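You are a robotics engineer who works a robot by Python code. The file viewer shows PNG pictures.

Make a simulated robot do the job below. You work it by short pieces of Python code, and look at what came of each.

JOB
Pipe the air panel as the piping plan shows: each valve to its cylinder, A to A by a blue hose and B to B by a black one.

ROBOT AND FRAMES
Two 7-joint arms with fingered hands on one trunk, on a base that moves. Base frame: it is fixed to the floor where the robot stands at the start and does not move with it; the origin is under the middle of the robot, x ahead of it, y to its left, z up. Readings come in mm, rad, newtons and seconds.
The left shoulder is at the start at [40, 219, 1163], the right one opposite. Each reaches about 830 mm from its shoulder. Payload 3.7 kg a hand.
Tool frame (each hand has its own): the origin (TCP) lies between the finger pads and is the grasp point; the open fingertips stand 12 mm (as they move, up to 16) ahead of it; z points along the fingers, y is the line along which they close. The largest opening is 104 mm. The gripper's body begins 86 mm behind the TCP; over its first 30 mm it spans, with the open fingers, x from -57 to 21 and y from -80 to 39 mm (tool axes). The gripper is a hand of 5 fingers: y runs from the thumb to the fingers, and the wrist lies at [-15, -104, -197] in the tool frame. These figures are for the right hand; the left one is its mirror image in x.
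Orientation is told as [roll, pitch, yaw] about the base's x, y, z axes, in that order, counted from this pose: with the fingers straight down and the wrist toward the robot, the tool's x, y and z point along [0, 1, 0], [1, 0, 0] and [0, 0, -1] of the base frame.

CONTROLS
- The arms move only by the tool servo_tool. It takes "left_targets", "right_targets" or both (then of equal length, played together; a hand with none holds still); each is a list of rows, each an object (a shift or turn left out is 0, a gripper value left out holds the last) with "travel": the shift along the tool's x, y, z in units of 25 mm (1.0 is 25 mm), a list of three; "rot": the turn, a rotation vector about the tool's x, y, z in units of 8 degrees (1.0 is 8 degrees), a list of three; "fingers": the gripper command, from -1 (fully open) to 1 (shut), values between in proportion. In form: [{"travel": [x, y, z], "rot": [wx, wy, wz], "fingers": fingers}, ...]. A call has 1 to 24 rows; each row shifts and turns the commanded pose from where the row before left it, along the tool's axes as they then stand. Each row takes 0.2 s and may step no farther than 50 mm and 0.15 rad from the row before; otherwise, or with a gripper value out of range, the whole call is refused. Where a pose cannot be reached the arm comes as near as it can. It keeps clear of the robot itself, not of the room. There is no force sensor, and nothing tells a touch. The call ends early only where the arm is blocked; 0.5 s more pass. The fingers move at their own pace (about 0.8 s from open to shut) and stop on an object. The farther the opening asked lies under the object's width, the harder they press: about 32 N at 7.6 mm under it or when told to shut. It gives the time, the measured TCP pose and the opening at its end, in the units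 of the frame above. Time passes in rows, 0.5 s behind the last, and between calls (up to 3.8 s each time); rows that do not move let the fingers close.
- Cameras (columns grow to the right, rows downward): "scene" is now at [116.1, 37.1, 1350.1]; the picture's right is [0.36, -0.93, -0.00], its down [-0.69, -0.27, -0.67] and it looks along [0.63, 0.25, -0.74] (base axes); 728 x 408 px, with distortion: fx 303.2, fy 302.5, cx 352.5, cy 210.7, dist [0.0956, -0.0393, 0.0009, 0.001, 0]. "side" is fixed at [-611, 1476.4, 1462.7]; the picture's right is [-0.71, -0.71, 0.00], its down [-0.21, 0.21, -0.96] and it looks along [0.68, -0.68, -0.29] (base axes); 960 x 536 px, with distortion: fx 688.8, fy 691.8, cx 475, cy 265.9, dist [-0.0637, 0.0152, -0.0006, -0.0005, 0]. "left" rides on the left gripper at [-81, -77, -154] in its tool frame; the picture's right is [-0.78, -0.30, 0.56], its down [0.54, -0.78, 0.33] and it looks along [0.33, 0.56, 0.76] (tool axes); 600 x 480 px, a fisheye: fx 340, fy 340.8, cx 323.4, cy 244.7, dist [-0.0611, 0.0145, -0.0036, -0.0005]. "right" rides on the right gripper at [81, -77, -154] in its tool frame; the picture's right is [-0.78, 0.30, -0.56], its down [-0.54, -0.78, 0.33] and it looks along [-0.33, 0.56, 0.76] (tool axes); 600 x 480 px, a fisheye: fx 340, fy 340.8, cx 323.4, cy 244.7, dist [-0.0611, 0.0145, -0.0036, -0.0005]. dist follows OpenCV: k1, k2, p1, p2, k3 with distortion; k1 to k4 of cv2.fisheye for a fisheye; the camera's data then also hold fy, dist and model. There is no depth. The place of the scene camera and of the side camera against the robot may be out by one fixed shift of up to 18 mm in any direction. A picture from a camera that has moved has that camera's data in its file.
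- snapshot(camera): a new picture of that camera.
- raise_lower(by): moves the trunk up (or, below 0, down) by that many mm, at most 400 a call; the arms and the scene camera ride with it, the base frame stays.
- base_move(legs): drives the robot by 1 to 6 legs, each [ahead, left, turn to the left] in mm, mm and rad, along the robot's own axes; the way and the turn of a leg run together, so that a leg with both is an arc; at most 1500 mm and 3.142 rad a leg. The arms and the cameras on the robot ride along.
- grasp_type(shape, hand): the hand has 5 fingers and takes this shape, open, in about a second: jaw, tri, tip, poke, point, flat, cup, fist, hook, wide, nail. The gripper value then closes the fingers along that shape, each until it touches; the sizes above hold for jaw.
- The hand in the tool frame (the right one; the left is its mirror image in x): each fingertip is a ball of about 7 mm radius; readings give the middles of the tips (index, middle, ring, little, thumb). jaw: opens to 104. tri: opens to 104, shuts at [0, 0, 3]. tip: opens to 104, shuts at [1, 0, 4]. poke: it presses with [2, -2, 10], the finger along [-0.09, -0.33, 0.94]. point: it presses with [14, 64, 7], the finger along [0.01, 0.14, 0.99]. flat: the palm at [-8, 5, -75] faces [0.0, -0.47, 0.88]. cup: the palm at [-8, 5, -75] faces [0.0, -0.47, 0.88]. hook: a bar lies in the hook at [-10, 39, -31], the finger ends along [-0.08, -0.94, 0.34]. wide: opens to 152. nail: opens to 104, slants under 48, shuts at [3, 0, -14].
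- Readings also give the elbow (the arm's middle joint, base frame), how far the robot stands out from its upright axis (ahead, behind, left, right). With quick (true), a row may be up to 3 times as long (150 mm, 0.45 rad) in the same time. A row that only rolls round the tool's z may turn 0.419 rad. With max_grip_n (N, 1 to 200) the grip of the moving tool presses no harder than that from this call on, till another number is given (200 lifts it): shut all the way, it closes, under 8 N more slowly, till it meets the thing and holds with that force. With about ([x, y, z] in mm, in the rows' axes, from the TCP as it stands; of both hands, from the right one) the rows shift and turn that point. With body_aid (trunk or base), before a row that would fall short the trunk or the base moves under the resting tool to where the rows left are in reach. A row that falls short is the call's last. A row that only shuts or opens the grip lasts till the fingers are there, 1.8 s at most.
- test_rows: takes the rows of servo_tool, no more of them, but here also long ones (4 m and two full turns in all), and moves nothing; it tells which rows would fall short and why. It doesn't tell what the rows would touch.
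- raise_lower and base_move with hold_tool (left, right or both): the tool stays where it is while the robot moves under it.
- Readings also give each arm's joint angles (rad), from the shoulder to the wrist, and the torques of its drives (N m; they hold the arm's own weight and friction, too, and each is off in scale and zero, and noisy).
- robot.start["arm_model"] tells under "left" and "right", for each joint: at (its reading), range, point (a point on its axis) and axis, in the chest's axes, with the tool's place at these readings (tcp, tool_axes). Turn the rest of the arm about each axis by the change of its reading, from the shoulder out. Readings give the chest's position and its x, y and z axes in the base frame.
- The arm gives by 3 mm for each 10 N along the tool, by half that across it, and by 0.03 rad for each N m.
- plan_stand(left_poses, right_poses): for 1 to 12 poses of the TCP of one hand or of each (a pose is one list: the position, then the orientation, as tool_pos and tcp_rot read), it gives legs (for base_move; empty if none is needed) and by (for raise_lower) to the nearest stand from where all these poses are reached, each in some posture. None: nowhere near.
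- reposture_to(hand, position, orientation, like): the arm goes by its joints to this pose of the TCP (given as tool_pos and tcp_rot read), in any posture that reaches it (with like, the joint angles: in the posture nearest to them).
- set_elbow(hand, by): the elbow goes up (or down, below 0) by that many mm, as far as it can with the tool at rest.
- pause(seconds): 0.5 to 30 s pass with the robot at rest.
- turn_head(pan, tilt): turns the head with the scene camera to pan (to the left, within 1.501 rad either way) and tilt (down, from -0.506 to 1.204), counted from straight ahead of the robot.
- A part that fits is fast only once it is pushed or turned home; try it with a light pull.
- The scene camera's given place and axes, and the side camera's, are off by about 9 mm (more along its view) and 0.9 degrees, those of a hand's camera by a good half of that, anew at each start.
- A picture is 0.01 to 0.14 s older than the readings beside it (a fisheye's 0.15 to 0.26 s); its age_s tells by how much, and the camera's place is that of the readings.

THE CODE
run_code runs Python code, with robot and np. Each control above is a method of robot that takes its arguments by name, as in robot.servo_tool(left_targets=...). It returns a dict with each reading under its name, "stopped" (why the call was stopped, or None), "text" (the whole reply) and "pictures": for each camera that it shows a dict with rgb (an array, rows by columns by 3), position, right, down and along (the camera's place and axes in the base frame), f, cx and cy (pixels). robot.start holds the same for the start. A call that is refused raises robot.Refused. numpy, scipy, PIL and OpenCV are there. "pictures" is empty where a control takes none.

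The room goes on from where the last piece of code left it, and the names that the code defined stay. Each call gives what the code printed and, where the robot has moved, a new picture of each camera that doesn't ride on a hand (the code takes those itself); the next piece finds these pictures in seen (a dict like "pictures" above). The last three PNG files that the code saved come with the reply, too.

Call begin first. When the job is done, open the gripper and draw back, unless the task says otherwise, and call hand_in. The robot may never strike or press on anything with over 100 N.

Request:
begin()

```text
The code runs in /workdir/runs/start0.
time: 0.0
left_tool_pos: [467.3, 309.2, 1178.4]
left_tcp_rot: [-0.001, 0.002, 0.001]
left_grip_width: 103.7
left_shape: jaw
left_fingertips: [[-6.3, 58.3, 2.7], [11.6, 58.5, 3.4], [28.2, 59.8, 0.2], [42.5, 56.7, -19.1], [0.5, -58.7, 2.2]]
left_joint angles: [1.494, 0.979, -0.679, 1.85, 1.26, -1.908, 0.644]
left_joint torques: [12.07, 0.63, 5.44, -0.24, -0.5, 0.53, -0.01]
left_elbow: [229.3, 476.3, 1163.7]
right_tool_pos: [470.9, -163.0, 1098.9]
right_tcp_rot: [0.001, 0.003, 0.0]
right_grip_width: 103.8
right_shape: jaw
right_fingertips: [[6.1, 57.7, 2.9], [-10.4, 58.6, 4.2], [-27.2, 59.2, 0.5], [-42.5, 57.1, -18.7], [-0.7, -59.0, 1.7]]
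right_joint angles: [1.475, 0.74, -0.965, 2.04, 1.114, -1.84, 1.072]
right_joint torques: [14.3, 0.67, 6.42, 0.01, -0.83, 0.39, 0.1]
right_elbow: [285.2, -422.0, 1149.0]
trunk travel left (down, up): [-400.0, 71.0]
robot x, y, heading: [4.8, -3.5, 0.001]
stands out: [548.0, 343.0, 555.0, 495.0]
chest position: [2.6, 1.2, 1162.8]
chest axes: [[1.0, 0.0, -0.0021], [0.0, 1.0, -0.0006], [0.0021, 0.0006, 1.0]]
head pan, tilt: [0.372, 0.829]
at 0 s; pictures: scene, side
```

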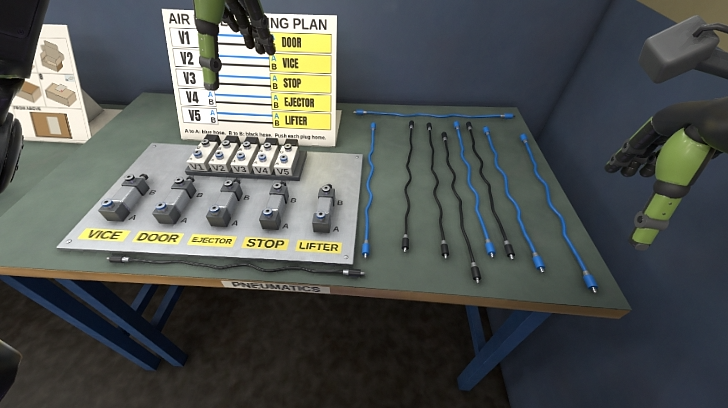

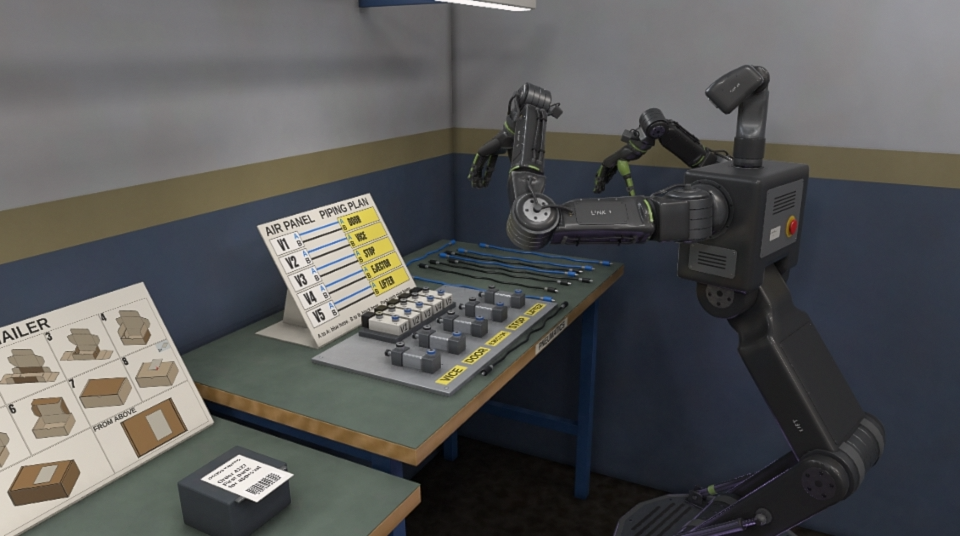

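```python
import cv2, pickle
from PIL import Image
st=robot.start
print(st.keys())
for k,v in st['pictures'].items():
    print(k,{a:(b if a!='rgb' else b.shape) for a,b in v.items()})
print(st['arm_model'])
def save(name,rgb,crop=None,s=1):
    im=rgb
    if crop: im=im[crop[1]:crop[3],crop[0]:crop[2]]
    if s!=1: im=cv2.resize(im,None,fx=s,fy=s,interpolation=cv2.INTER_CUBIC)
    Image.fromarray(im).save(name)
save('a.png',st['pictures']['scene']['rgb'],(40,0,380,300),4)
save('b.png',st['pictures']['scene']['rgb'],(330,80,660,330),4)
L=robot.snapshot(camera='left'); print(L.keys())
print({a:(b if a!='rgb' else b.shape) for a,b in L['pictures']['left'].items()})
save('c.png',L['pictures']['left']['rgb'],None,2)
```

```text
dict_keys(['stopped', 'text', 'time', 'left_tool_pos', 'left_tcp_rot', 'left_grip_width', 'left_shape', 'left_fingertips', 'left_joint angles', 'left_joint torques', 'left_elbow', 'right_tool_pos', 'right_tcp_rot', 'right_grip_width', 'right_shape', 'right_fingertips', 'right_joint angles', 'right_joint torques', 'right_elbow', 'trunk travel left (down, up)', 'robot x, y, heading', 'stands out', 'chest position', 'chest axes', 'head pan, tilt', 'pictures', 'arm_model'])
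scene {'position': array([ 116.1,   37.1, 1350.1]), 'right': array([ 3.635e-01, -9.316e-01, -2.000e-04]), 'down': array([-0.6883, -0.2684, -0.6739]), 'along': array([ 0.6278,  0.2451, -0.7388]), 'f': 303.2, 'cx': 352.5, 'cy': 210.7, 'fy': 302.5, 'dist': array([ 0.0956, -0.0393,  0.0009,  0.001 ,  0.    ]), 'model': 'radial', 'age_s': 0.075, 'rgb': (408, 728, 3)}
right {'position': array([ 394.4,  -83.1, 1253.6]), 'right': array([ 0.2972, -0.7757,  0.5567]), 'down': array([-0.7767, -0.5355, -0.3317]), 'along': array([ 0.5554, -0.3338, -0.7617]), 'f': 340.0, 'cx': 323.4, 'cy': 244.7, 'fy': 340.8, 'dist': array([-0.0611,  0.0145, -0.0036, -0.0005]), 'model': 'fisheye', 'age_s': 0.242, 'rgb': (480, 600, 3)}
left {'position': array([ 391.7,  227.1, 1332.4]), 'right': array([-0.298 , -0.7759, -0.5561]), 'down': array([-0.7766,  0.5356, -0.3314]), 'along': array([ 0.555 ,  0.3331, -0.7622]), 'f': 340.0, 'cx': 323.4, 'cy': 244.7, 'fy': 340.8, 'dist': array([-0.0611,  0.0145, -0.0036, -0.0005]), 'model': 'fisheye', 'age_s': 0.22, 'rgb': (480, 600, 3)}
side {'position': array([-611. , 1476.4, 1462.7]), 'right': array([-0.7058, -0.7084,  0.    ]), 'down': array([-0.2058,  0.2051, -0.9569]), 'along': array([ 0.6778, -0.6754, -0.2905]), 'f': 688.8, 'cx': 475.0, 'cy': 265.9, 'fy': 691.8, 'dist': array([-0.0637,  0.0152, -0.0006, -0.0005,  0.    ]), 'model': 'radial', 'age_s': 0.09, 'rgb': (536, 960, 3)}
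{'left': {'at': [1.494, 0.97913, -0.67963, 1.85057, 1.25995, -1.90747, 0.6435], 'range': [[-1.15192, 2.96706], [-0.40143, 2.56563], [-2.56563, 2.56563], [0.03491, 2.51327], [-2.86234, 2.86234], [-2.00713, 2.00713], [-3.00197, 3.00197]], 'point': [[37.6, 149.9, 0.8], [37.6, 218.5, 0.8], [90.5, 297.5, -3.1], [225.5, 474.7, 2.5], [277.1, 435.7, 73.1], [357.2, 322.9, 216.3], [390.4, 322.9, 172.5]], 'axis': [[0.0, -1.0, -0.0006], [0.0747, -0.0006, 0.9972], [-0.5561, -0.8301, 0.0412], [0.5969, -0.4334, -0.6752], [-0.4022, 0.5665, -0.7193], [-0.4783, -0.7999, -0.3625], [-0.6039, 0.0, 0.797]], 'slides': [False, False, False, False, False, False, False], 'tcp': [462.1, 307.9, 19.4], 'tool_axes': [[0.0002, 1.0, 0.0002], [1.0, -0.0002, 0.0027], [0.0027, 0.0002, -1.0]]}, 'right': {'at': [1.47463, 0.74019, -0.96517, 2.04046, 1.11404, -1.8394, 1.07181], 'range': [[-1.15192, 2.96706], [-0.40143, 2.56563], [-2.56563, 2.56563], [0.03491, 2.51327], [-2.86234, 2.86234], [-2.00713, 2.00713], [-3.00197, 3.00197]], 'point': [[37.6, -151.3, 0.6], [37.6, -219.8, 0.5], [107.5, -284.0, -6.1], [282.8, -421.6, -11.3], [320.8, -348.8, 38.1], [362.1, -180.3, 135.9], [395.3, -180.3, 92.0]], 'axis': [[0.0, -1.0, -0.0006], [-0.0939, 0.0006, -0.9956], [0.7351, -0.6744, -0.0697], [-0.305, -0.4208, 0.8543], [0.2072, 0.8462, 0.4909], [0.6996, -0.4789, 0.5302], [0.6043, 0.0007, -0.7968]], 'slides': [False, False, False, False, False, False, False], 'tcp': [467.2, -165.2, -61.0], 'tool_axes': [[-0.0001, 1.0, 0.0007], [1.0, 0.0001, 0.0031], [0.0031, 0.0007, -1.0]]}}
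dict_keys(['stopped', 'text', 'taken', 'pictures'])
{'position': array([ 391.7,  227.1, 1332.4]), 'right': array([-0.298 , -0.7759, -0.5561]), 'down': array([-0.7766,  0.5356, -0.3314]), 'along': array([ 0.555 ,  0.3331, -0.7622]), 'f': 340.0, 'cx': 323.4, 'cy': 244.7, 'fy': 340.8, 'dist': array([-0.0611,  0.0145, -0.0036, -0.0005]), 'model': 'fisheye', 'age_s': 0.22, 'rgb': (480, 600, 3)}
at 0 s; pictures: a.png, b.png, c.png
```

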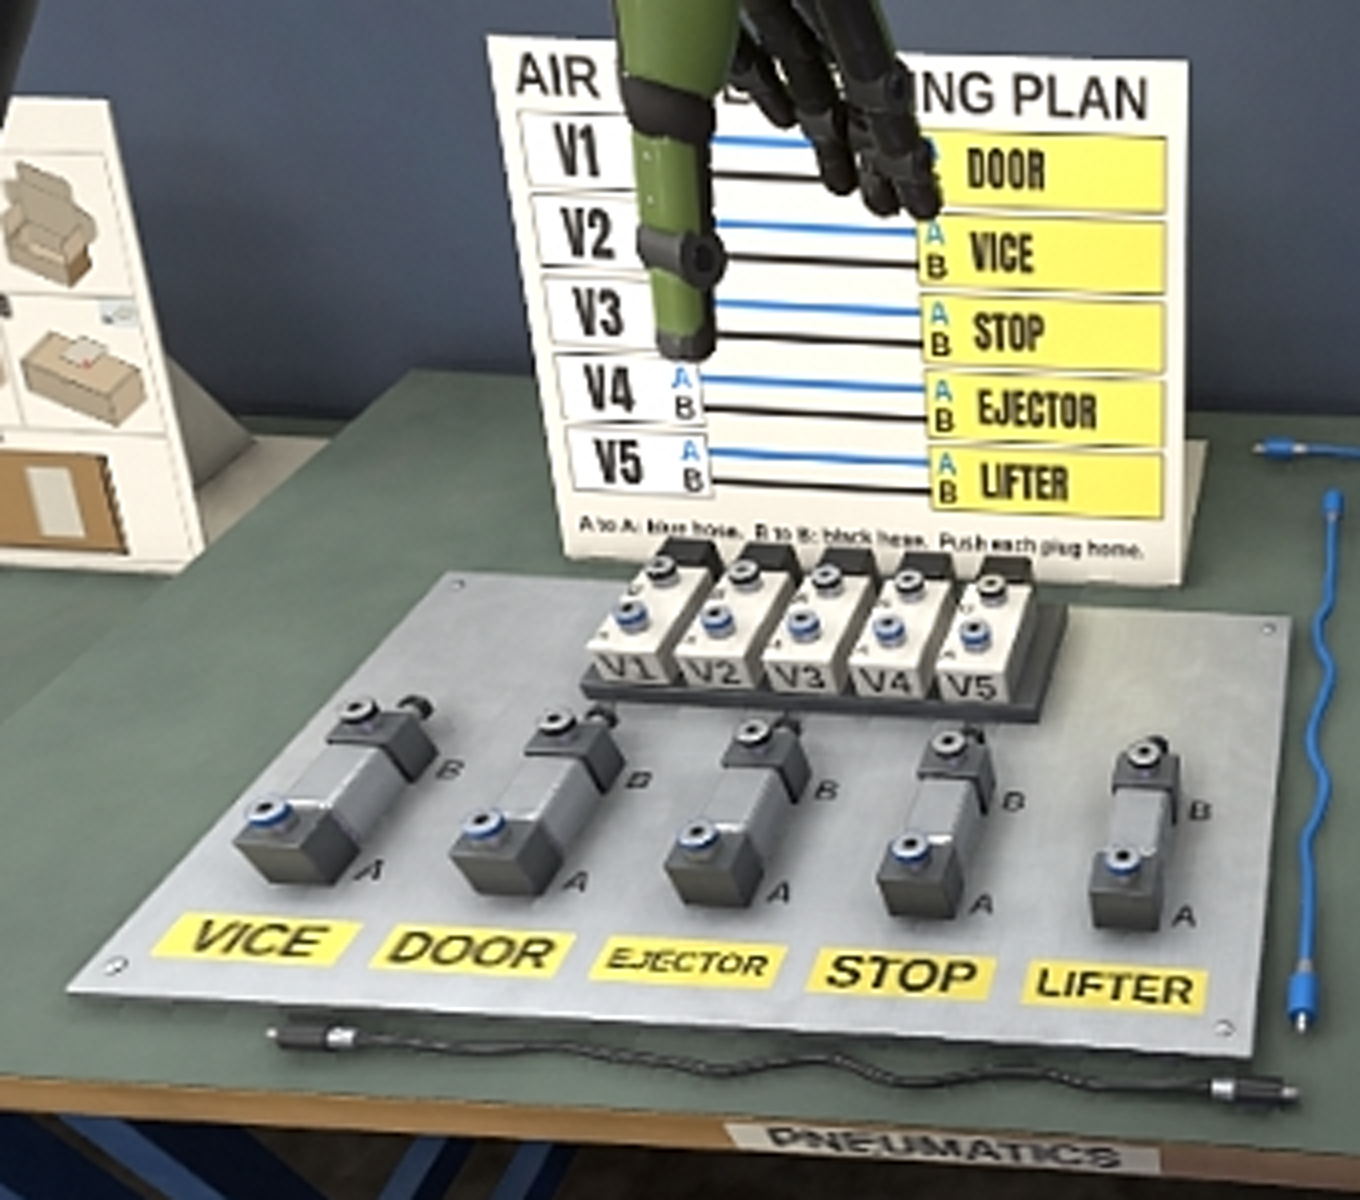

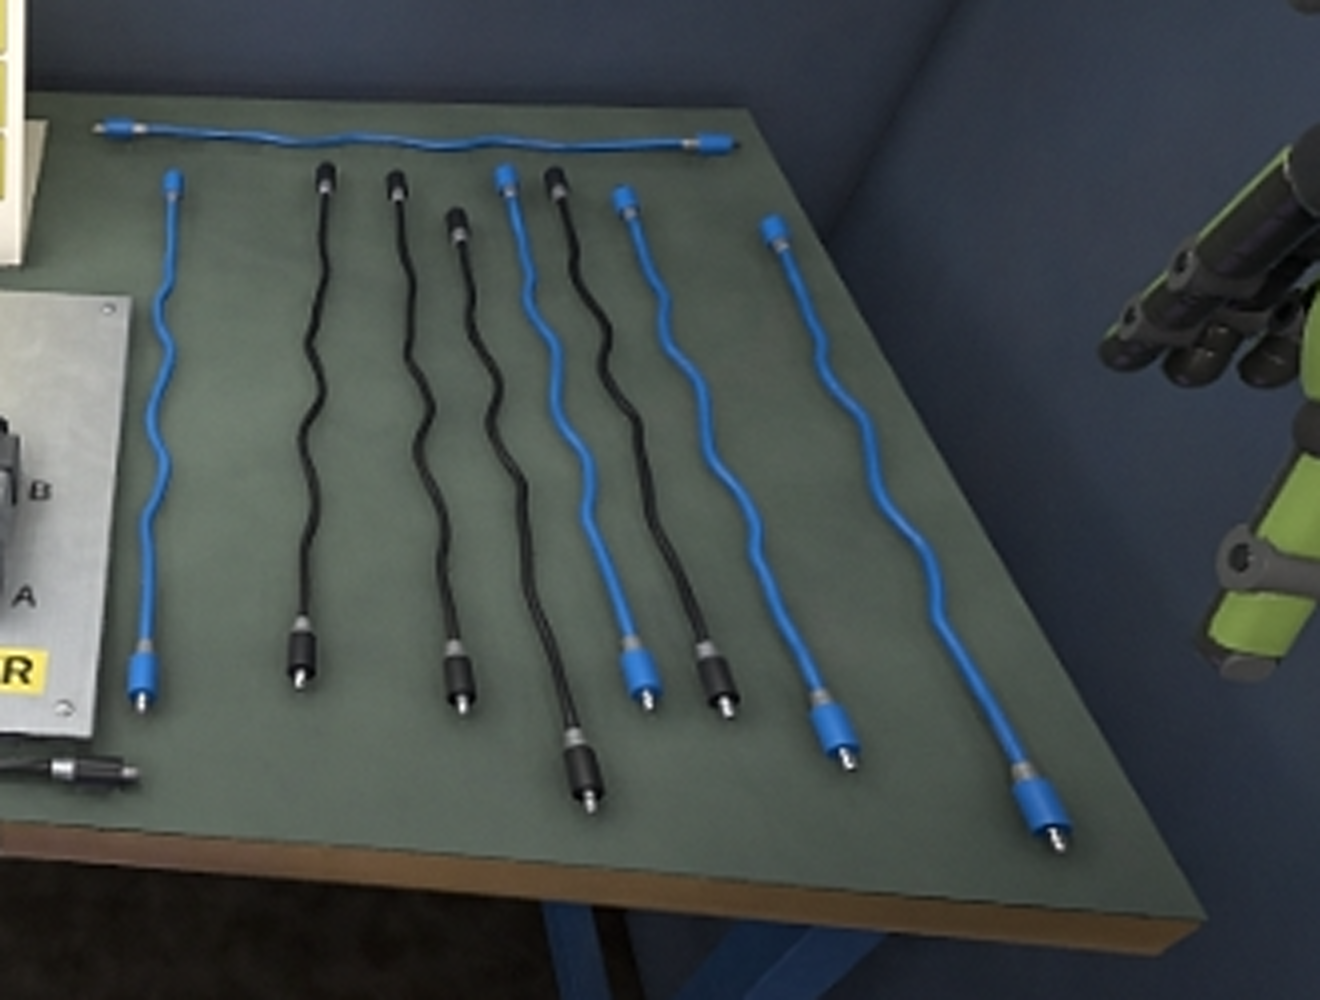

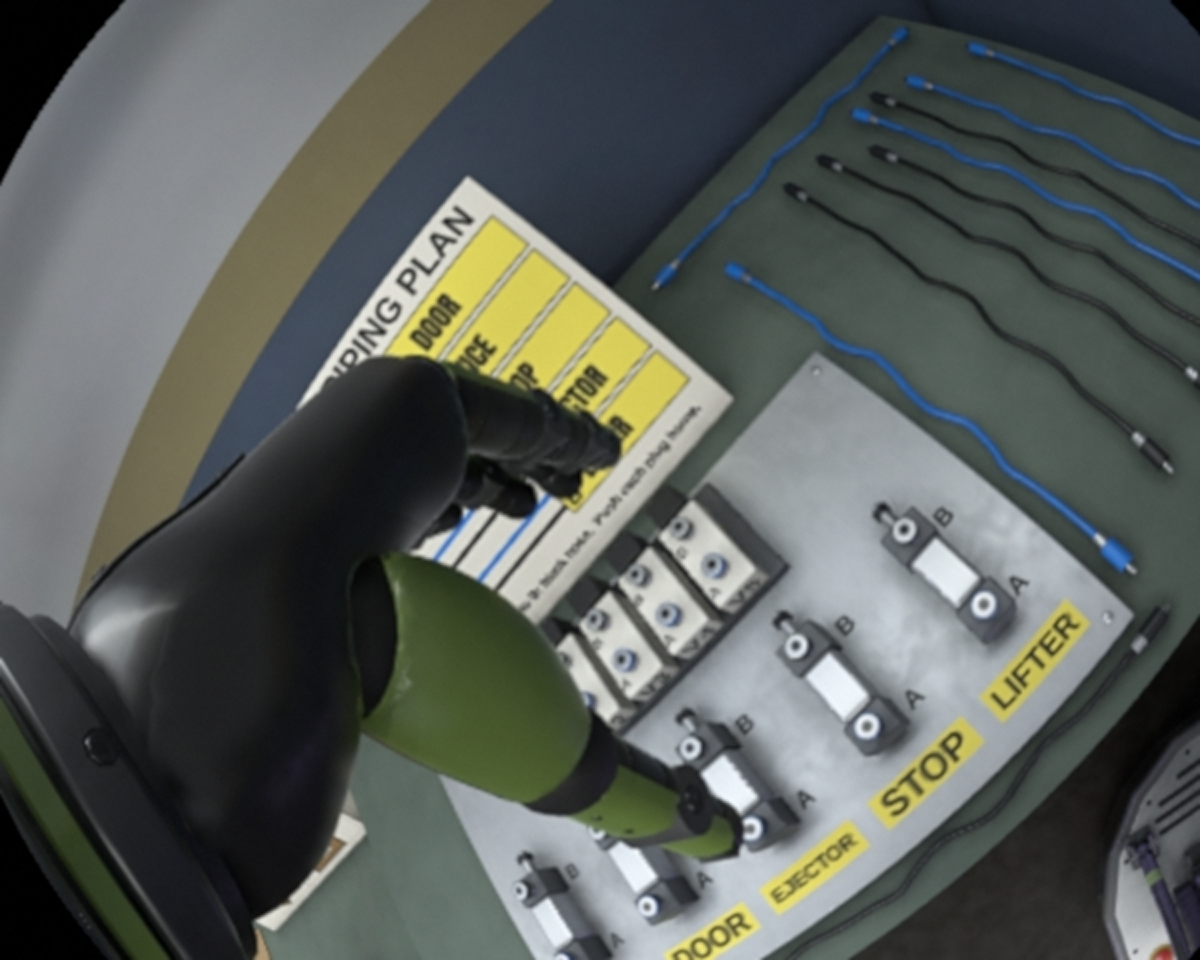

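```python
import time, datetime
from scipy.spatial.transform import Rotation as Rot
from scipy.optimize import least_squares
np.set_printoptions(precision=2,suppress=True,linewidth=160)
def camR(c):
    R=np.array([c['right'],c['down'],c['along']],float).T
    u,s,vt=np.linalg.svd(R); return u@vt
def Kof(c): return np.array([[c['f'],0,c['cx']],[0,c['fy'],c['cy']],[0,0,1.]])
def ray(c,uv):
    uv=np.array(uv,float).reshape(-1,1,2)
    if c['model']=='fisheye':
        x=(uv[:,0,0]-c['cx'])/c['f']; y=(uv[:,0,1]-c['cy'])/c['fy']
        rd=np.hypot(x,y)+1e-12; th=rd.copy(); k=c['dist']
        for i in range(20):
            t2=th*th; f=th*(1+k[0]*t2+k[1]*t2**2+k[2]*t2**3+k[3]*t2**4)-rd
            th-=f/(1+3*k[0]*t2+5*k[1]*t2**2+7*k[2]*t2**3+9*k[3]*t2**4)
        d=np.c_[np.sin(th)*x/rd,np.sin(th)*y/rd,np.cos(th)]
    else:
        n=cv2.undistortPointsIter(uv,Kof(c),np.array(c['dist'],float),None,None,(3,50,1e-9)).reshape(-1,2)
        d=np.c_[n,np.ones(len(n))]
    d=d@camR(c).T; d/=np.linalg.norm(d,axis=1)[:,None]
    return d if len(d)>1 else d[0]
def proj(c,P):
    P=np.array(P,float); one=P.ndim==1; P=P.reshape(-1,3)
    q=(P-c['position'])@camR(c); k=c['dist']
    if c['model']=='fisheye':
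        r=np.hypot(q[:,0],q[:,1])+1e-12; th=np.arctan2(r,q[:,2]); t2=th*th
        rd=th*(1+k[0]*t2+k[1]*t2**2+k[2]*t2**3+k[3]*t2**4)
        x=rd*q[:,0]/r; y=rd*q[:,1]/r
    else:
        a=q[:,0]/q[:,2]; b=q[:,1]/q[:,2]; r2=a*a+b*b
        g=1+k[0]*r2+k[1]*r2**2+k[4]*r2**3
        x=a*g+2*k[2]*a*b+k[3]*(r2+2*a*a); y=b*g+k[2]*(r2+2*b*b)+2*k[3]*a*b
    o=np.c_[c['f']*x+c['cx'],c['fy']*y+c['cy']]
    return o[0] if one else o
def tri(obs):
    A=np.zeros((3,3));b=np.zeros(3)
    for c,uv in obs:
        d=ray(c,uv); M=np.eye(3)-np.outer(d,d); A+=M; b+=M@c['position']
    P=np.linalg.solve(A,b)
    return P,[float(np.round(np.linalg.norm(proj(c,P)-uv),1)) for c,uv in obs]
def onz(c,uv,z):
    d=ray(c,uv)
    if d.ndim==1: return c['position']+d*(z-c['position'][2])/d[2]
    return c['position']+d*((z-c['position'][2])/d[:,2])[:,None]
S0=st['pictures']['scene']; D0=st['pictures']['side']; L0=L['pictures']['left']; R0=st['pictures']['right']
def sa(x,y): return (40+x/4-.375,y/4-.375)
def sb(x,y): return (330+x/4-.375,80+y/4-.375)
def lc(x,y): return (x/2-.25,y/2-.25)
for n,a,b in [('lifA',sa(1123,857),lc(983,604)),('lifB',sa(1143,752),lc(903,529)),('stopA',sa(910,847),lc(866,725)),('stopB',sa(946,742),lc(796,645)),('viceB',sa(357,709),lc(524,888)),('V5A',sa(974,630),lc(714,566)),('V5B',sa(991,585),lc(682,527)),('screw',sa(1224,1027),lc(1107,617)),('screw2',sa(1268,628),lc(816,371)),('tblcorner',sb(748,108),lc(884,15))]:
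    print(n,tri([(S0,a),(L0,b)]))
save('a.png',R0['rgb'],None,2)
save('b.png',D0['rgb'],(240,180,660,420),3)
```

```text
lifA (array([478.49, 236.91, 895.9 ]), [5.5, 8.6])
lifB (array([552.66, 259.88, 896.43]), [5.2, 8.4])
stopA (array([449.  , 343.  , 888.53]), [5.5, 8.0])
stopB (array([523.25, 365.45, 890.7 ]), [5.3, 8.0])
viceB (array([431.94, 690.92, 877.  ]), [4.6, 4.1])
V5A (array([607.18, 395.66, 899.25]), [4.4, 6.9])
V5B (array([650.24, 407.73, 900.24]), [4.5, 7.0])
screw (array([428.79, 162.71, 853.57]), [5.6, 8.1])
screw2 (array([730.3 , 255.  , 856.75]), [4.2, 6.3])
tblcorner (array([1132.48, -114.7 ,  860.76]), [3.4, 3.0])
at 0 s; pictures: a.png, b.png
```

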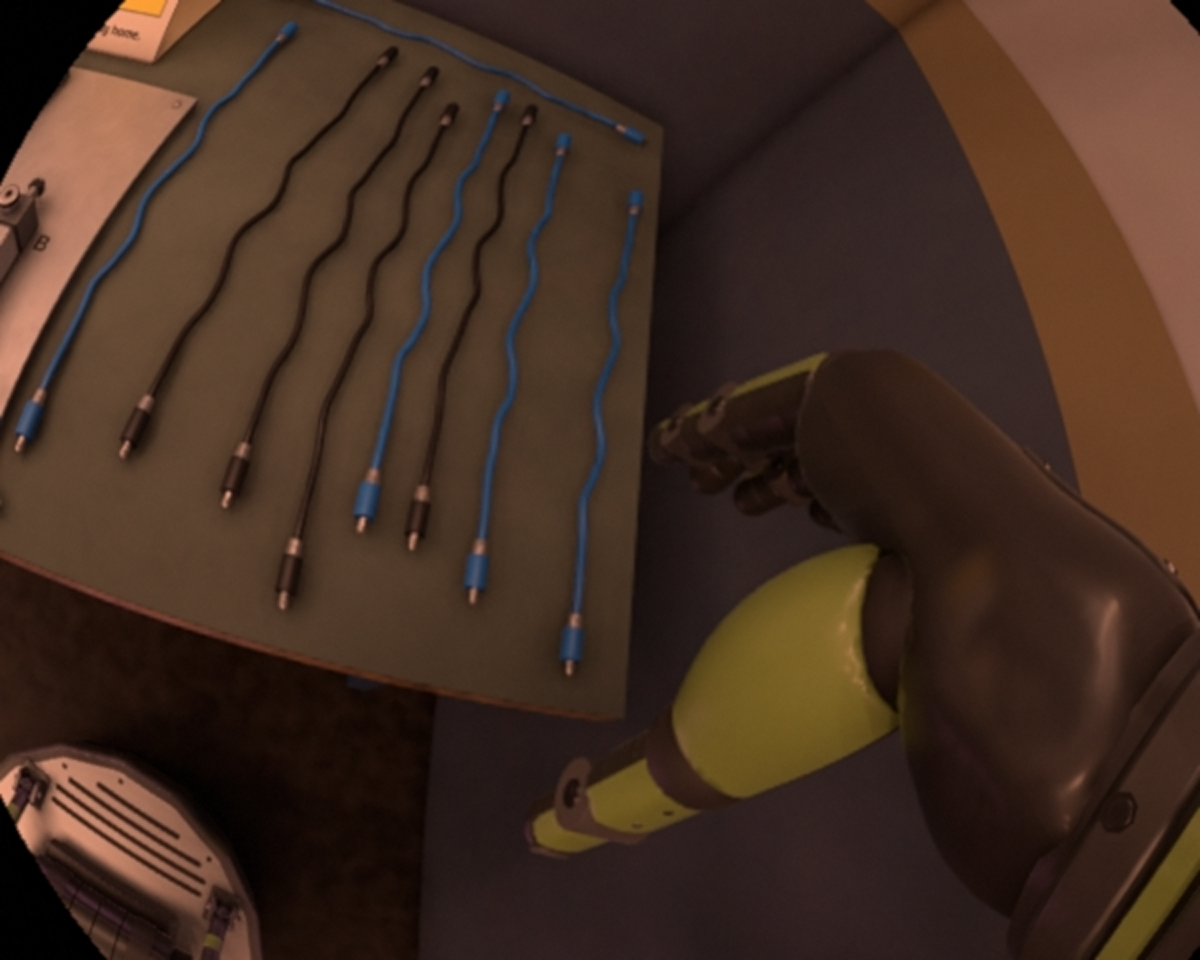

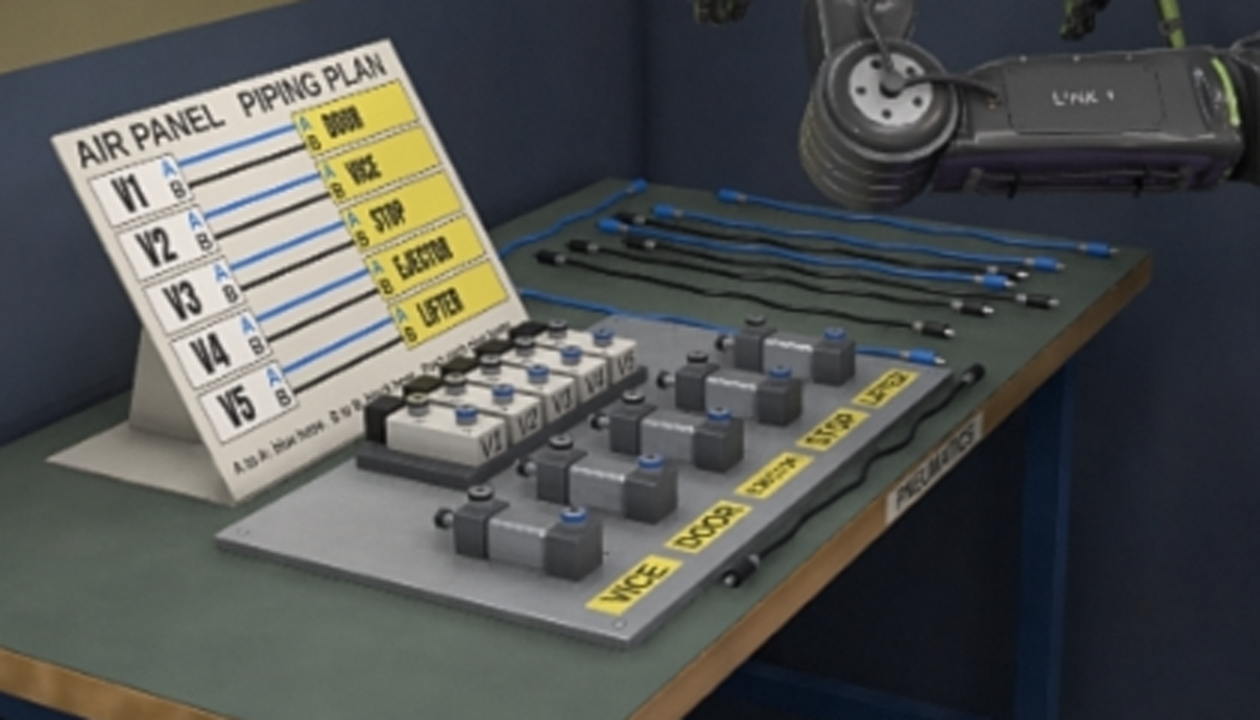

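```python
RZ=np.array([[0,1,0],[1,0,0],[0,0,-1.]])
def rpy2R(r): return Rot.from_euler('xyz',r).as_matrix()@RZ
def R2rpy(R): return Rot.from_matrix(R@RZ.T).as_euler('xyz')
state=dict(st)
def upd(r):
    global state
    if 'left_tool_pos' in r: state.update({k:v for k,v in r.items() if k!='pictures'})
    if r.get('stopped'): print('STOPPED:',r['stopped'])
    return r
def pose(h,s=None):
    s=s or state
    return np.array(s[h+'_tool_pos'],float),rpy2R(s[h+'_tcp_rot'])
def servo(h,rows,**k): return upd(robot.servo_tool(**{h+'_targets':rows},**k))
for shp in ['tip','tri','nail']:
    r=upd(robot.grasp_type(shape=shp,hand='right'))
    print(shp,r['right_grip_width'],r['right_fingertips'])
    for f in [0.0,0.4,0.7,1]:
        r=servo('right',[{'fingers':f}]*2)
        print('  ',f,r['right_grip_width'],r['right_fingertips'],r['right_tool_pos'])
        if f==0.7: save(shp+'.png',np.hstack([r['pictures']['right']['rgb'],cv2.resize(robot.snapshot(camera='scene')['pictures']['scene']['rgb'][20:260,528:728],None,fx=2,fy=2)]),None,1.4)
print(r['text']); print(r['pictures'].keys())
```

```text
tip 103.2 [[1.6, 58.3, 3.2], [-9.0, -2.8, -43.1], [-25.0, -7.2, -49.6], [-35.9, -10.4, -55.2], [-0.7, -59.0, 1.7]]
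   0.0 52.5 [[1.2, 33.1, 4.1], [-8.4, -4.3, -46.7], [-24.9, -6.4, -54.7], [-36.2, -8.2, -61.3], [0.4, -34.2, 3.3]] [470.4, -164.1, 1100.3]
   0.4 28.8 [[-0.4, 22.0, 4.2], [-8.4, -4.3, -46.7], [-24.9, -6.4, -54.7], [-36.2, -8.2, -61.3], [0.6, -23.2, 3.1]] [470.4, -164.1, 1100.2]
   0.7 13.8 [[-0.6, 13.8, 4.3], [-8.4, -4.3, -46.7], [-24.9, -7.1, -56.3], [-37.2, -7.8, -61.3], [0.1, -13.7, 2.9]] [470.4, -164.1, 1100.2]
Traceback (most recent call last):
  File "code3", line 21, in <module>
    if f==0.7: save(shp+'.png',np.hstack([r['pictures']['right']['rgb'],cv2.resize(robot.snapshot(camera='scene')['pictures']['scene']['rgb'][20:260,528:728],None,fx=2,fy=2)]),None,1.4)
                                          ~~~~~~~~~~~~~^^^^^^^^^
KeyError: 'right'
at 6 s; pictures: scene, side
```

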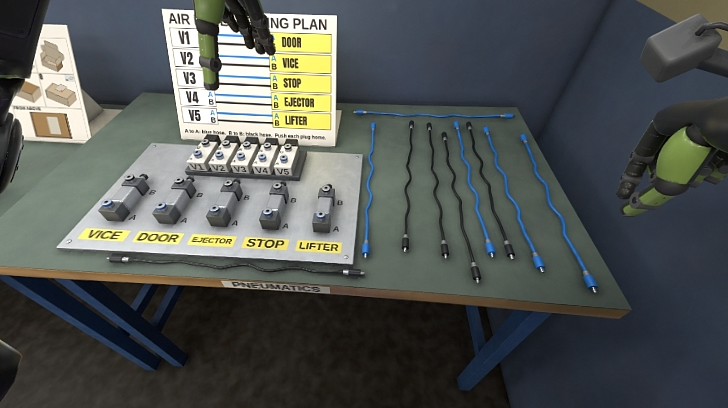

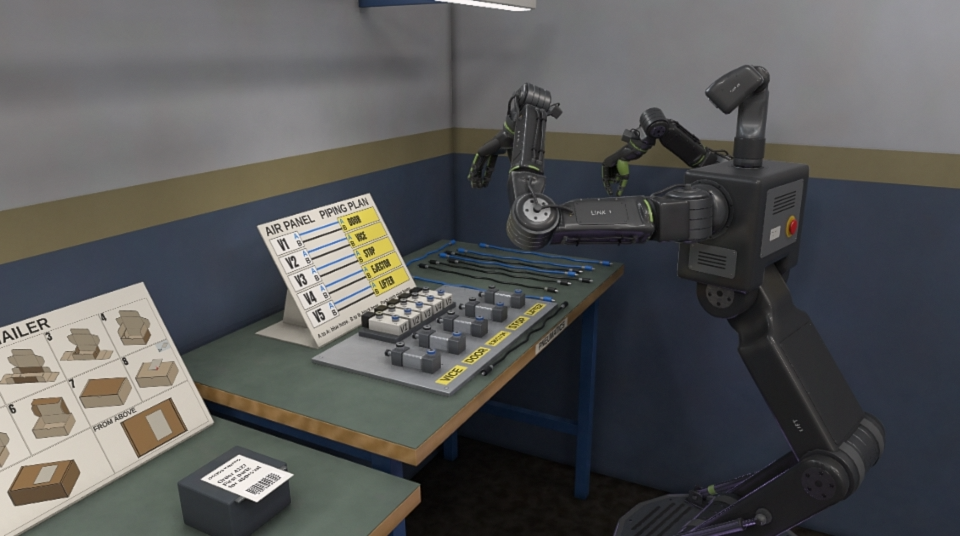

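```python
print(r['pictures'].keys()); print(r['text'])
def snap(c): return robot.snapshot(camera=c)['pictures'][c]
def two(): return np.hstack([snap('right')['rgb'],cv2.resize(snap('scene')['rgb'][20:260,528:728],None,fx=2,fy=2)])
save('tip.png',two(),None,1.4)
for shp in ['tri','nail']:
    r=upd(robot.grasp_type(shape=shp,hand='right'))
    print(shp,r['right_grip_width'],r['right_fingertips'])
    for f in [0.0,0.4,0.7]:
        r=servo('right',[{'fingers':f}]*2)
        print('  ',f,r['right_grip_width'],r['right_fingertips'],r['right_tool_pos'])
    save(shp+'.png',two(),None,1.4)
```

```text
dict_keys([])
time: 5.7
left_tool_pos: [467.6, 309.5, 1178.2]
left_tcp_rot: [-0.001, 0.002, 0.001]
left_grip_width: 103.7
left_shape: jaw
left_fingertips: [[-6.3, 58.3, 2.7], [11.6, 58.5, 3.4], [28.2, 59.8, 0.2], [42.5, 56.7, -19.1], [0.5, -58.7, 2.2]]
left_joint angles: [1.494, 0.979, -0.679, 1.848, 1.26, -1.908, 0.642]
left_joint torques: [12.26, 0.71, 4.93, -0.16, -0.45, 0.52, -0.02]
left_elbow: [229.3, 476.3, 1163.7]
right_tool_pos: [470.4, -164.1, 1100.2]
right_tcp_rot: [-0.001, 0.003, 0.0]
right_grip_width: 13.8
right_shape: tip
right_fingertips: [[-0.6, 13.8, 4.3], [-8.4, -4.3, -46.7], [-24.9, -7.1, -56.3], [-37.2, -7.8, -61.3], [0.1, -13.7, 2.9]]
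right_joint angles: [1.477, 0.74, -0.963, 2.042, 1.119, -1.843, 1.073]
right_joint torques: [14.06, 0.61, 6.36, 0.12, -0.74, 0.41, 0.1]
right_elbow: [286.9, -420.6, 1151.6]
right joints allow a turn about the tool's z of: [2.443, -3.491]
trunk travel left (down, up): [-400.0, 71.0]
robot x, y, heading: [4.8, -3.5, 0.001]
stands out: [544.0, 343.0, 555.0, 495.0]
chest position: [2.5, 1.2, 1162.8]
chest axes: [[1.0, 0.0, -0.0021], [0.0, 1.0, -0.0006], [0.0021, 0.0006, 1.0]]
head pan, tilt: [0.372, 0.829]
tri 92.6 [[5.4, 57.4, 2.6], [-8.5, 52.5, 4.1], [-24.9, -7.1, -56.3], [-37.2, -7.8, -61.3], [-0.1, -59.1, 2.6]]
   0.0 51.6 [[7.5, 32.7, 3.5], [-9.3, 33.0, 3.5], [-24.0, -6.9, -55.4], [-36.1, -8.3, -61.6], [-0.5, -33.3, 2.8]] [470.4, -164.1, 1100.2]
   0.4 30.6 [[9.0, 23.4, 3.6], [-8.9, 23.3, 4.7], [-24.0, -6.9, -55.4], [-37.5, -7.9, -61.8], [0.0, -23.1, 2.7]] [470.4, -164.1, 1100.2]
   0.7 16.3 [[8.1, 15.6, 4.4], [-9.1, 12.6, 2.5], [-24.0, -6.9, -55.4], [-35.6, -7.1, -62.0], [0.1, -12.4, 2.6]] [470.4, -164.1, 1100.2]
nail 96.2 [[1.5, 56.0, 2.9], [-9.1, -4.1, -45.5], [-24.0, -6.9, -55.4], [-35.6, -7.1, -62.0], [-0.1, -59.2, 2.4]]
   0.0 52.9 [[1.1, 28.6, -11.5], [-9.3, -4.2, -47.3], [-24.9, -6.9, -56.0], [-37.5, -7.8, -61.8], [-0.5, -29.8, -10.6]] [470.4, -164.1, 1100.2]
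   0.4 31.2 [[2.2, 23.7, -13.9], [-9.3, -4.2, -47.3], [-25.6, -7.2, -54.6], [-37.5, -7.8, -61.8], [1.1, -23.3, -14.6]] [470.4, -164.1, 1100.2]
   0.7 15.1 [[2.9, 12.8, -14.1], [-9.6, -4.2, -48.0], [-25.0, -7.2, -56.1], [-36.0, -8.0, -61.7], [2.3, -15.8, -15.6]] [470.4, -164.1, 1100.2]
at 16 s; pictures: scene, side, tip.png, tri.png, nail.png
```

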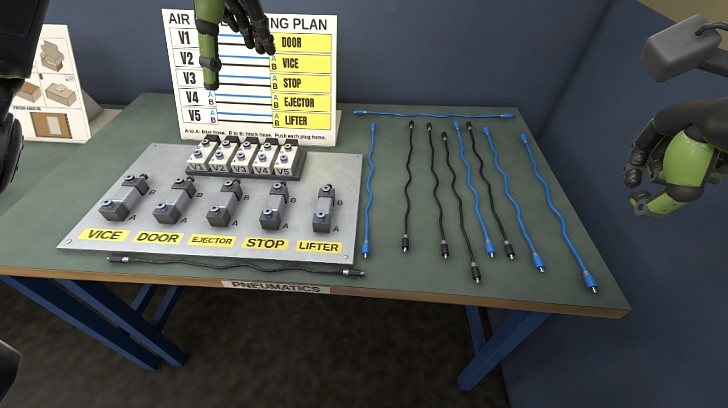

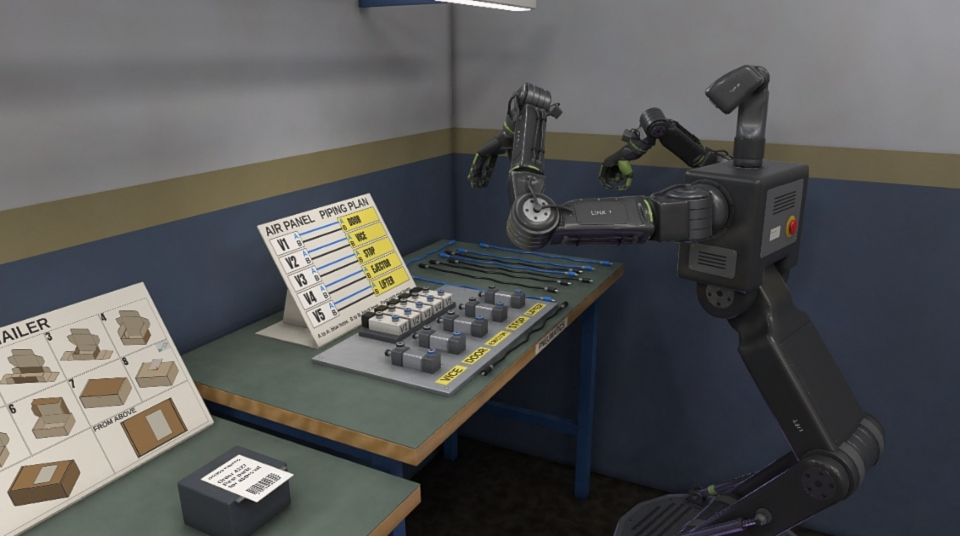

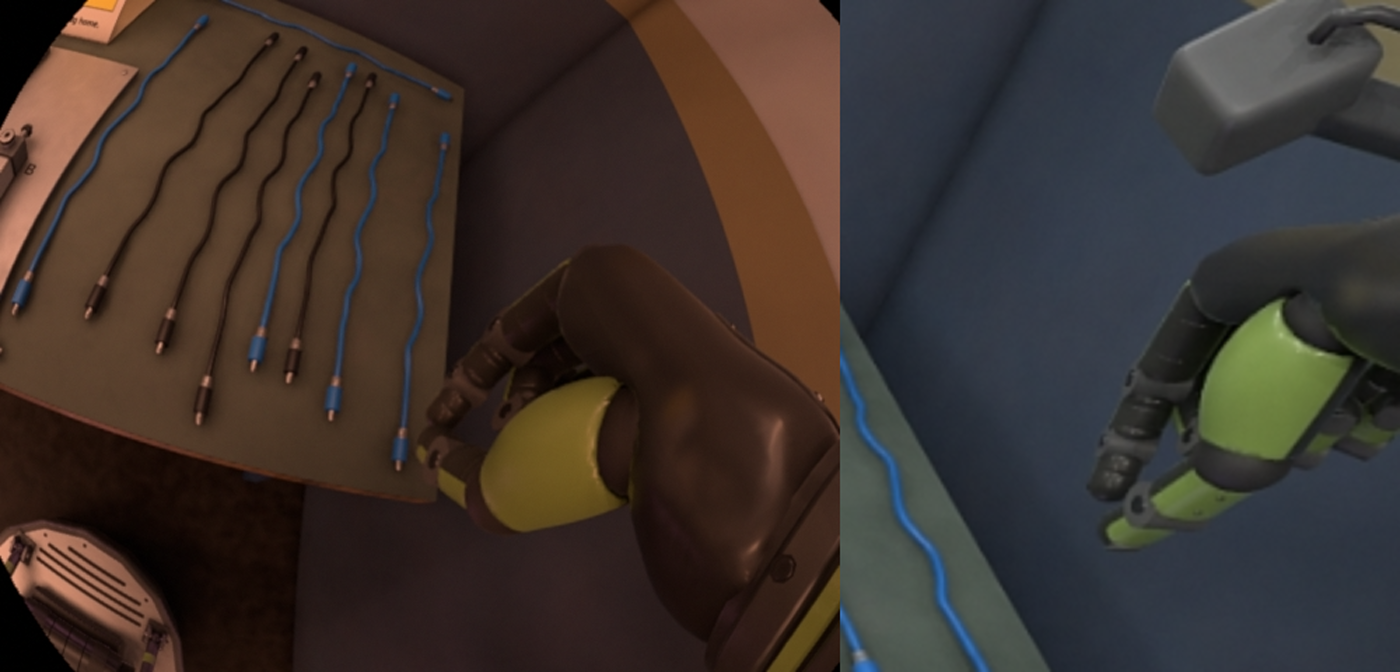

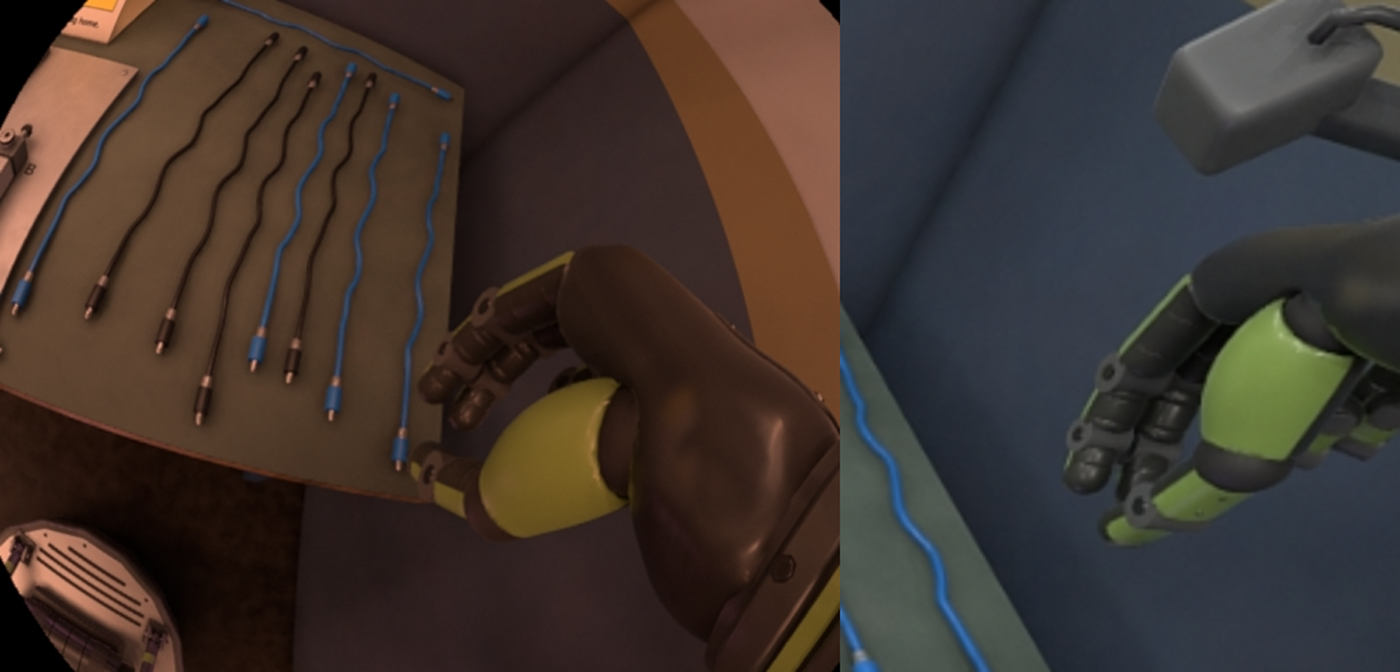

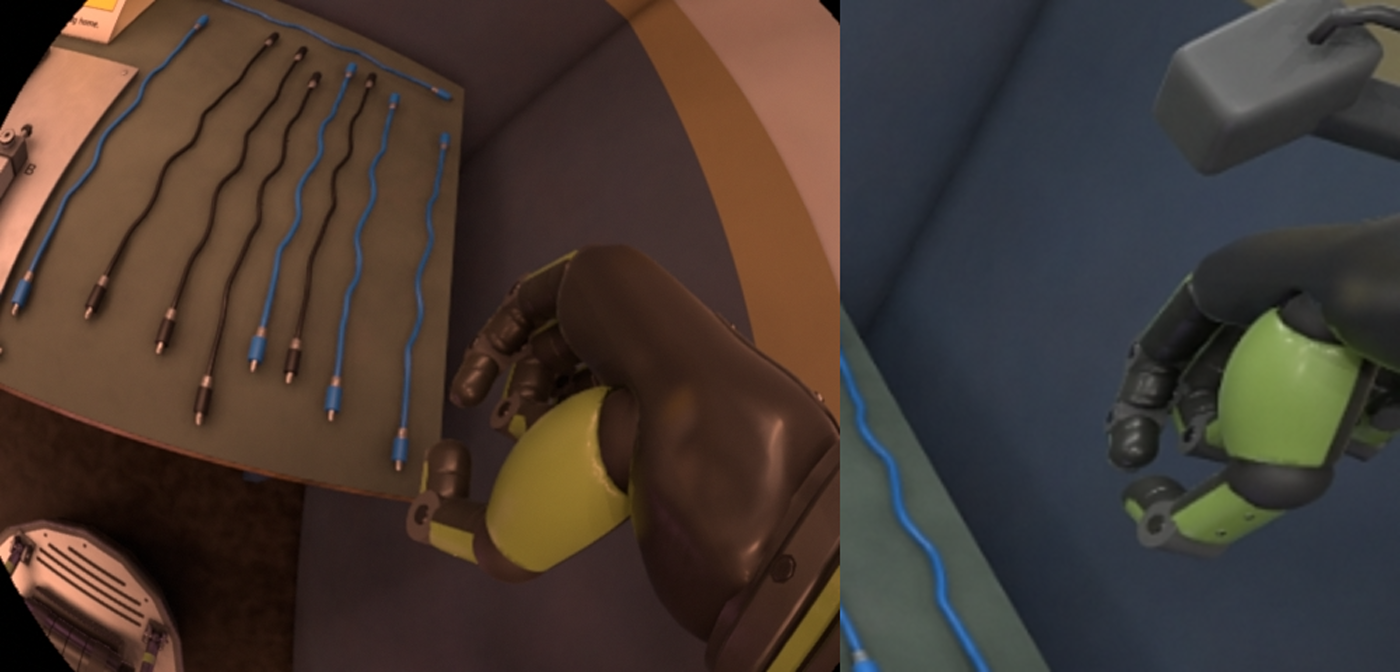

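```python
r=upd(robot.grasp_type(shape='tip',hand='right')); r=upd(robot.grasp_type(shape='tip',hand='left'))
TH=np.radians(17); 
def B2T(P): 
    return np.array(P)@Rot.from_euler('z',TH).as_matrix()
def T2B(P): 
    return np.array(P)@Rot.from_euler('z',TH).as_matrix().T
def rc(x,y): return (x/2-.25,y/2-.25)
print('front right corner',B2T(tri([(S0,sb(1203,918)),(R0,rc(625,715))])[0]), B2T(onz(S0,sb(1203,918),850)),B2T(onz(R0,rc(625,715),850)))
print('back right',B2T(onz(S0,sb(748,108),850)))
print('front edge',B2T(onz(S0,sa(0,1075),850)),'back left',B2T(onz(S0,sa(415,370),850)))
for n,p in [('panel',(68,992)),('panel',(1252,1052)),('panel',(1290,618)),('panel',(446,572)),('plan',(565,558)),('plan',(1183,583)),('blk tip',(268,1033)),('blk tip',(1298,1093))]: print(n,B2T(onz(S0,sa(*p),855)))
for p in [(141,708),(174,172),(300,686),(326,163),(462,710),(397,172),(590,810),(456,208),(649,708),(505,165),(728,716),(555,168),(851,768),(623,186),(1060,848),(772,216),(93,129),(741,146)]: print('hose',B2T(onz(S0,sb(*p),858)))
print('wall corner line', B2T(onz(S0,(503,372),0)),B2T(onz(S0,(508,405),0)), 'leg',B2T(onz(S0,(465,392),0)),B2T(onz(S0,(150,368),0)),B2T(onz(S0,(182,364),0)))
for n,a in [('lifA',sa(1123,857)),('lifB',sa(1143,752)),('viceA',sa(265,810)),('viceB',sa(357,709)),('V5A',sa(974,630)),('V5B',sa(991,585)),('V1A',sa(628,612)),('V1B',sa(661,567))]: print(n,B2T(onz(S0,a,895)))
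AM=st['arm_model']
def fk(h,q,allp=False):
    m=AM[h]; R=np.eye(3); t=np.zeros(3); pts=[]; axs=[]
    for i in range(7):
        p=np.array(m['point'][i]); a=np.array(m['axis'][i]); a=a/np.linalg.norm(a)
        pts.append(R@p+t); axs.append(R@a)
        Ri=Rot.from_rotvec(a*(q[i]-m['at'][i])).as_matrix()
        t=R@(p-Ri@p)+t; R=R@Ri
    P=R@np.array(m['tcp'])+t; A=R@np.array(m['tool_axes']).T
    return (P,A,np.array(pts),np.array(axs)) if allp else (P,A)
for h in ['left','right']:
    print(fk(h,state[h+'_joint angles']), state[h+'_tool_pos'])
    P,A,pts,axs=fk(h,state[h+'_joint angles'],True); print((pts-P)@A, axs[6]@A)
```

```text
front right corner [ 411.4  -467.15  814.47] [ 391.73 -437.93  850.  ] [ 407.39 -443.45  850.  ]
back right [1053.6  -439.84  850.  ]
front edge [392.75 593.36 850.  ] back left [1051.09  758.72  850.  ]
panel [435.57 590.05 855.  ]
panel [438.37  25.29 855.  ]
panel [777.38  25.49 855.  ]
panel [778.09 590.47 855.  ]
plan [801.25 522.06 855.  ]
plan [810.76 100.68 855.  ]
blk tip [419.14 484.42 855.  ]
blk tip [417.89   2.37 855.  ]
hose [451.69   2.64 858.  ]
hose [926.9    1.21 858.  ]
hose [470.53 -73.94 858.  ]
hose [ 946.12 -110.92  858.  ]
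hose [ 462.98 -149.82  858.  ]
hose [ 936.74 -161.91  858.  ]
hose [ 414.42 -198.44  858.  ]
hose [ 892.08 -199.02  858.  ]
hose [ 471.71 -236.75  858.  ]
hose [ 950.11 -240.77  858.  ]
hose [ 470.34 -271.59  858.  ]
hose [ 947.67 -275.81  858.  ]
hose [ 446.72 -317.26  858.  ]
hose [ 925.87 -318.99  858.  ]
hose [ 414.5  -389.13  858.  ]
hose [ 892.33 -410.05  858.  ]
hose [982.82  65.52 858.  ]
hose [ 983.28 -413.47  858.  ]
wall corner line [ 533.04 -562.91   -0.  ] [ 422.83 -550.84    0.  ] leg [ 449.34 -402.26    0.  ] [446.18 832.82   0.  ] [466.6  714.97   0.  ]
lifA [522.36  96.62 895.  ]
lifB [599.5   97.01 895.  ]
viceA [522.44 527.01 895.  ]
viceB [599.21 525.42 895.  ]
V5A [697.61 212.36 895.  ]
V5B [743.13 211.99 895.  ]
V1A [696.38 419.94 895.  ]
V1B [742.82 418.76 895.  ]
(array([462.3 , 308.41,  19.52]), array([[-0.,  1.,  0.],
       [ 1.,  0., -0.],
       [-0.,  0., -1.]])) [467.5, 309.5, 1178.2]
[[-158.34 -424.8    18.1 ]
 [ -89.74 -424.77   18.06]
 [ -10.76 -371.83   22.01]
 [ 166.37 -236.74   16.53]
 [ 127.53 -184.93  -54.01]
 [  15.02 -104.37 -197.18]
 [  15.02  -71.29 -153.29]] [ 0.  -0.6 -0.8]
(array([ 465.97, -165.07,  -59.9 ]), array([[-0.,  1.,  0.],
       [ 1.,  0.,  0.],
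       [ 0.,  0., -1.]])) [470.4, -164.1, 1100.2]
[[  14.27 -428.25  -61.2 ]
 [ -54.23 -428.32  -61.17]
 [-118.49 -358.47  -54.69]
 [-256.27 -183.3   -49.79]
 [-183.46 -145.46  -99.31]
 [ -14.95 -104.49 -197.24]
 [ -14.99  -71.43 -153.23]] [0.  0.6 0.8]
at 18 s; pictures: scene, side
```

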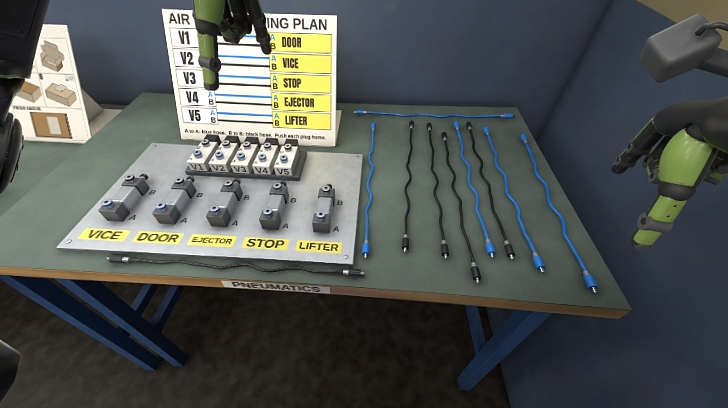

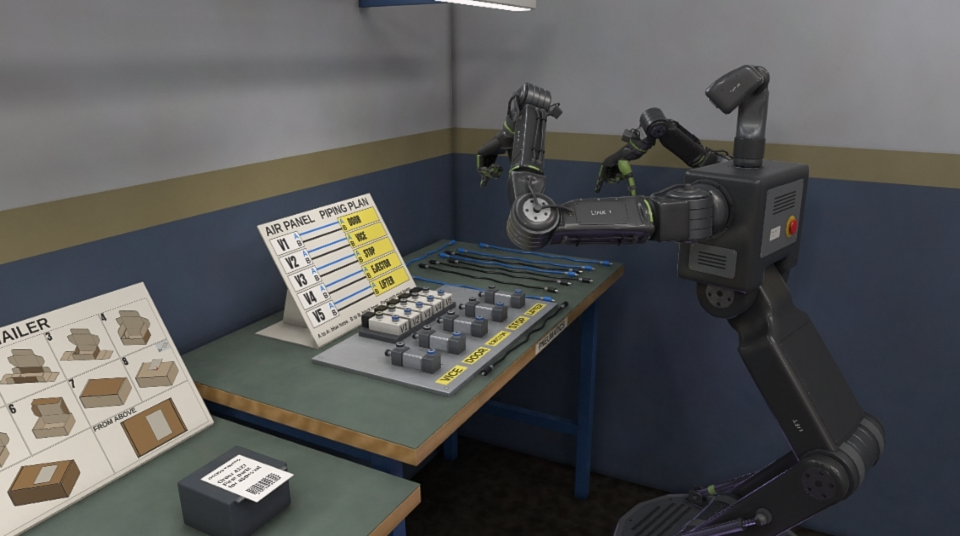

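```python
r=upd(robot.base_move(legs=[[0,0,float(TH)],[0,230,0],[80,0,0]]))
print(r['text'])
r=upd(robot.turn_head(pan=0.0,tilt=0.85))
print(B2T(r['chest position']),B2T(r['left_tool_pos']),B2T(r['right_tool_pos']))
```

```text
time: 24.0
left_tool_pos: [372.7, 674.5, 1178.7]
left_tcp_rot: [-0.001, 0.003, 0.288]
left_grip_width: 97.6
left_shape: tip
left_fingertips: [[-0.1, 58.2, 2.1], [9.6, -4.1, -46.7], [24.9, -7.7, -54.9], [37.1, -9.0, -60.9], [0.2, -60.0, 2.4]]
left_joint angles: [1.494, 0.981, -0.679, 1.852, 1.262, -1.909, 0.644]
left_joint torques: [12.5, 1.21, 5.34, -0.1, -0.27, 0.47, 0.06]
left_elbow: [97.3, 764.4, 1164.6]
right_tool_pos: [510.7, 221.8, 1099.6]
right_tcp_rot: [0.0, 0.003, 0.286]
right_grip_width: 96.9
right_shape: tip
right_fingertips: [[-0.8, 57.7, 2.1], [-9.4, -3.4, -46.6], [-24.8, -7.1, -56.2], [-36.0, -8.0, -61.7], [0.4, -60.0, 0.5]]
right_joint angles: [1.477, 0.742, -0.963, 2.044, 1.119, -1.845, 1.073]
right_joint torques: [14.78, 0.81, 6.66, -0.16, -0.68, 0.35, 0.14]
right_elbow: [402.9, -79.9, 1148.9]
trunk travel left (down, up): [-400.0, 71.0]
robot x, y, heading: [16.8, 247.0, 0.286]
stands out: [539.0, 343.0, 555.0, 496.0]
chest position: [16.1, 247.2, 1161.8]
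chest axes: [[0.9588, 0.284, -0.0029], [-0.284, 0.9588, -0.0005], [0.0027, 0.0013, 1.0]]
head pan, tilt: [0.372, 0.829]
[  85.75  231.23 1162.3 ] [ 553.21  536.08 1178.6 ] [ 551.51   62.28 1100.5 ]
at 25 s; pictures: scene, side
```

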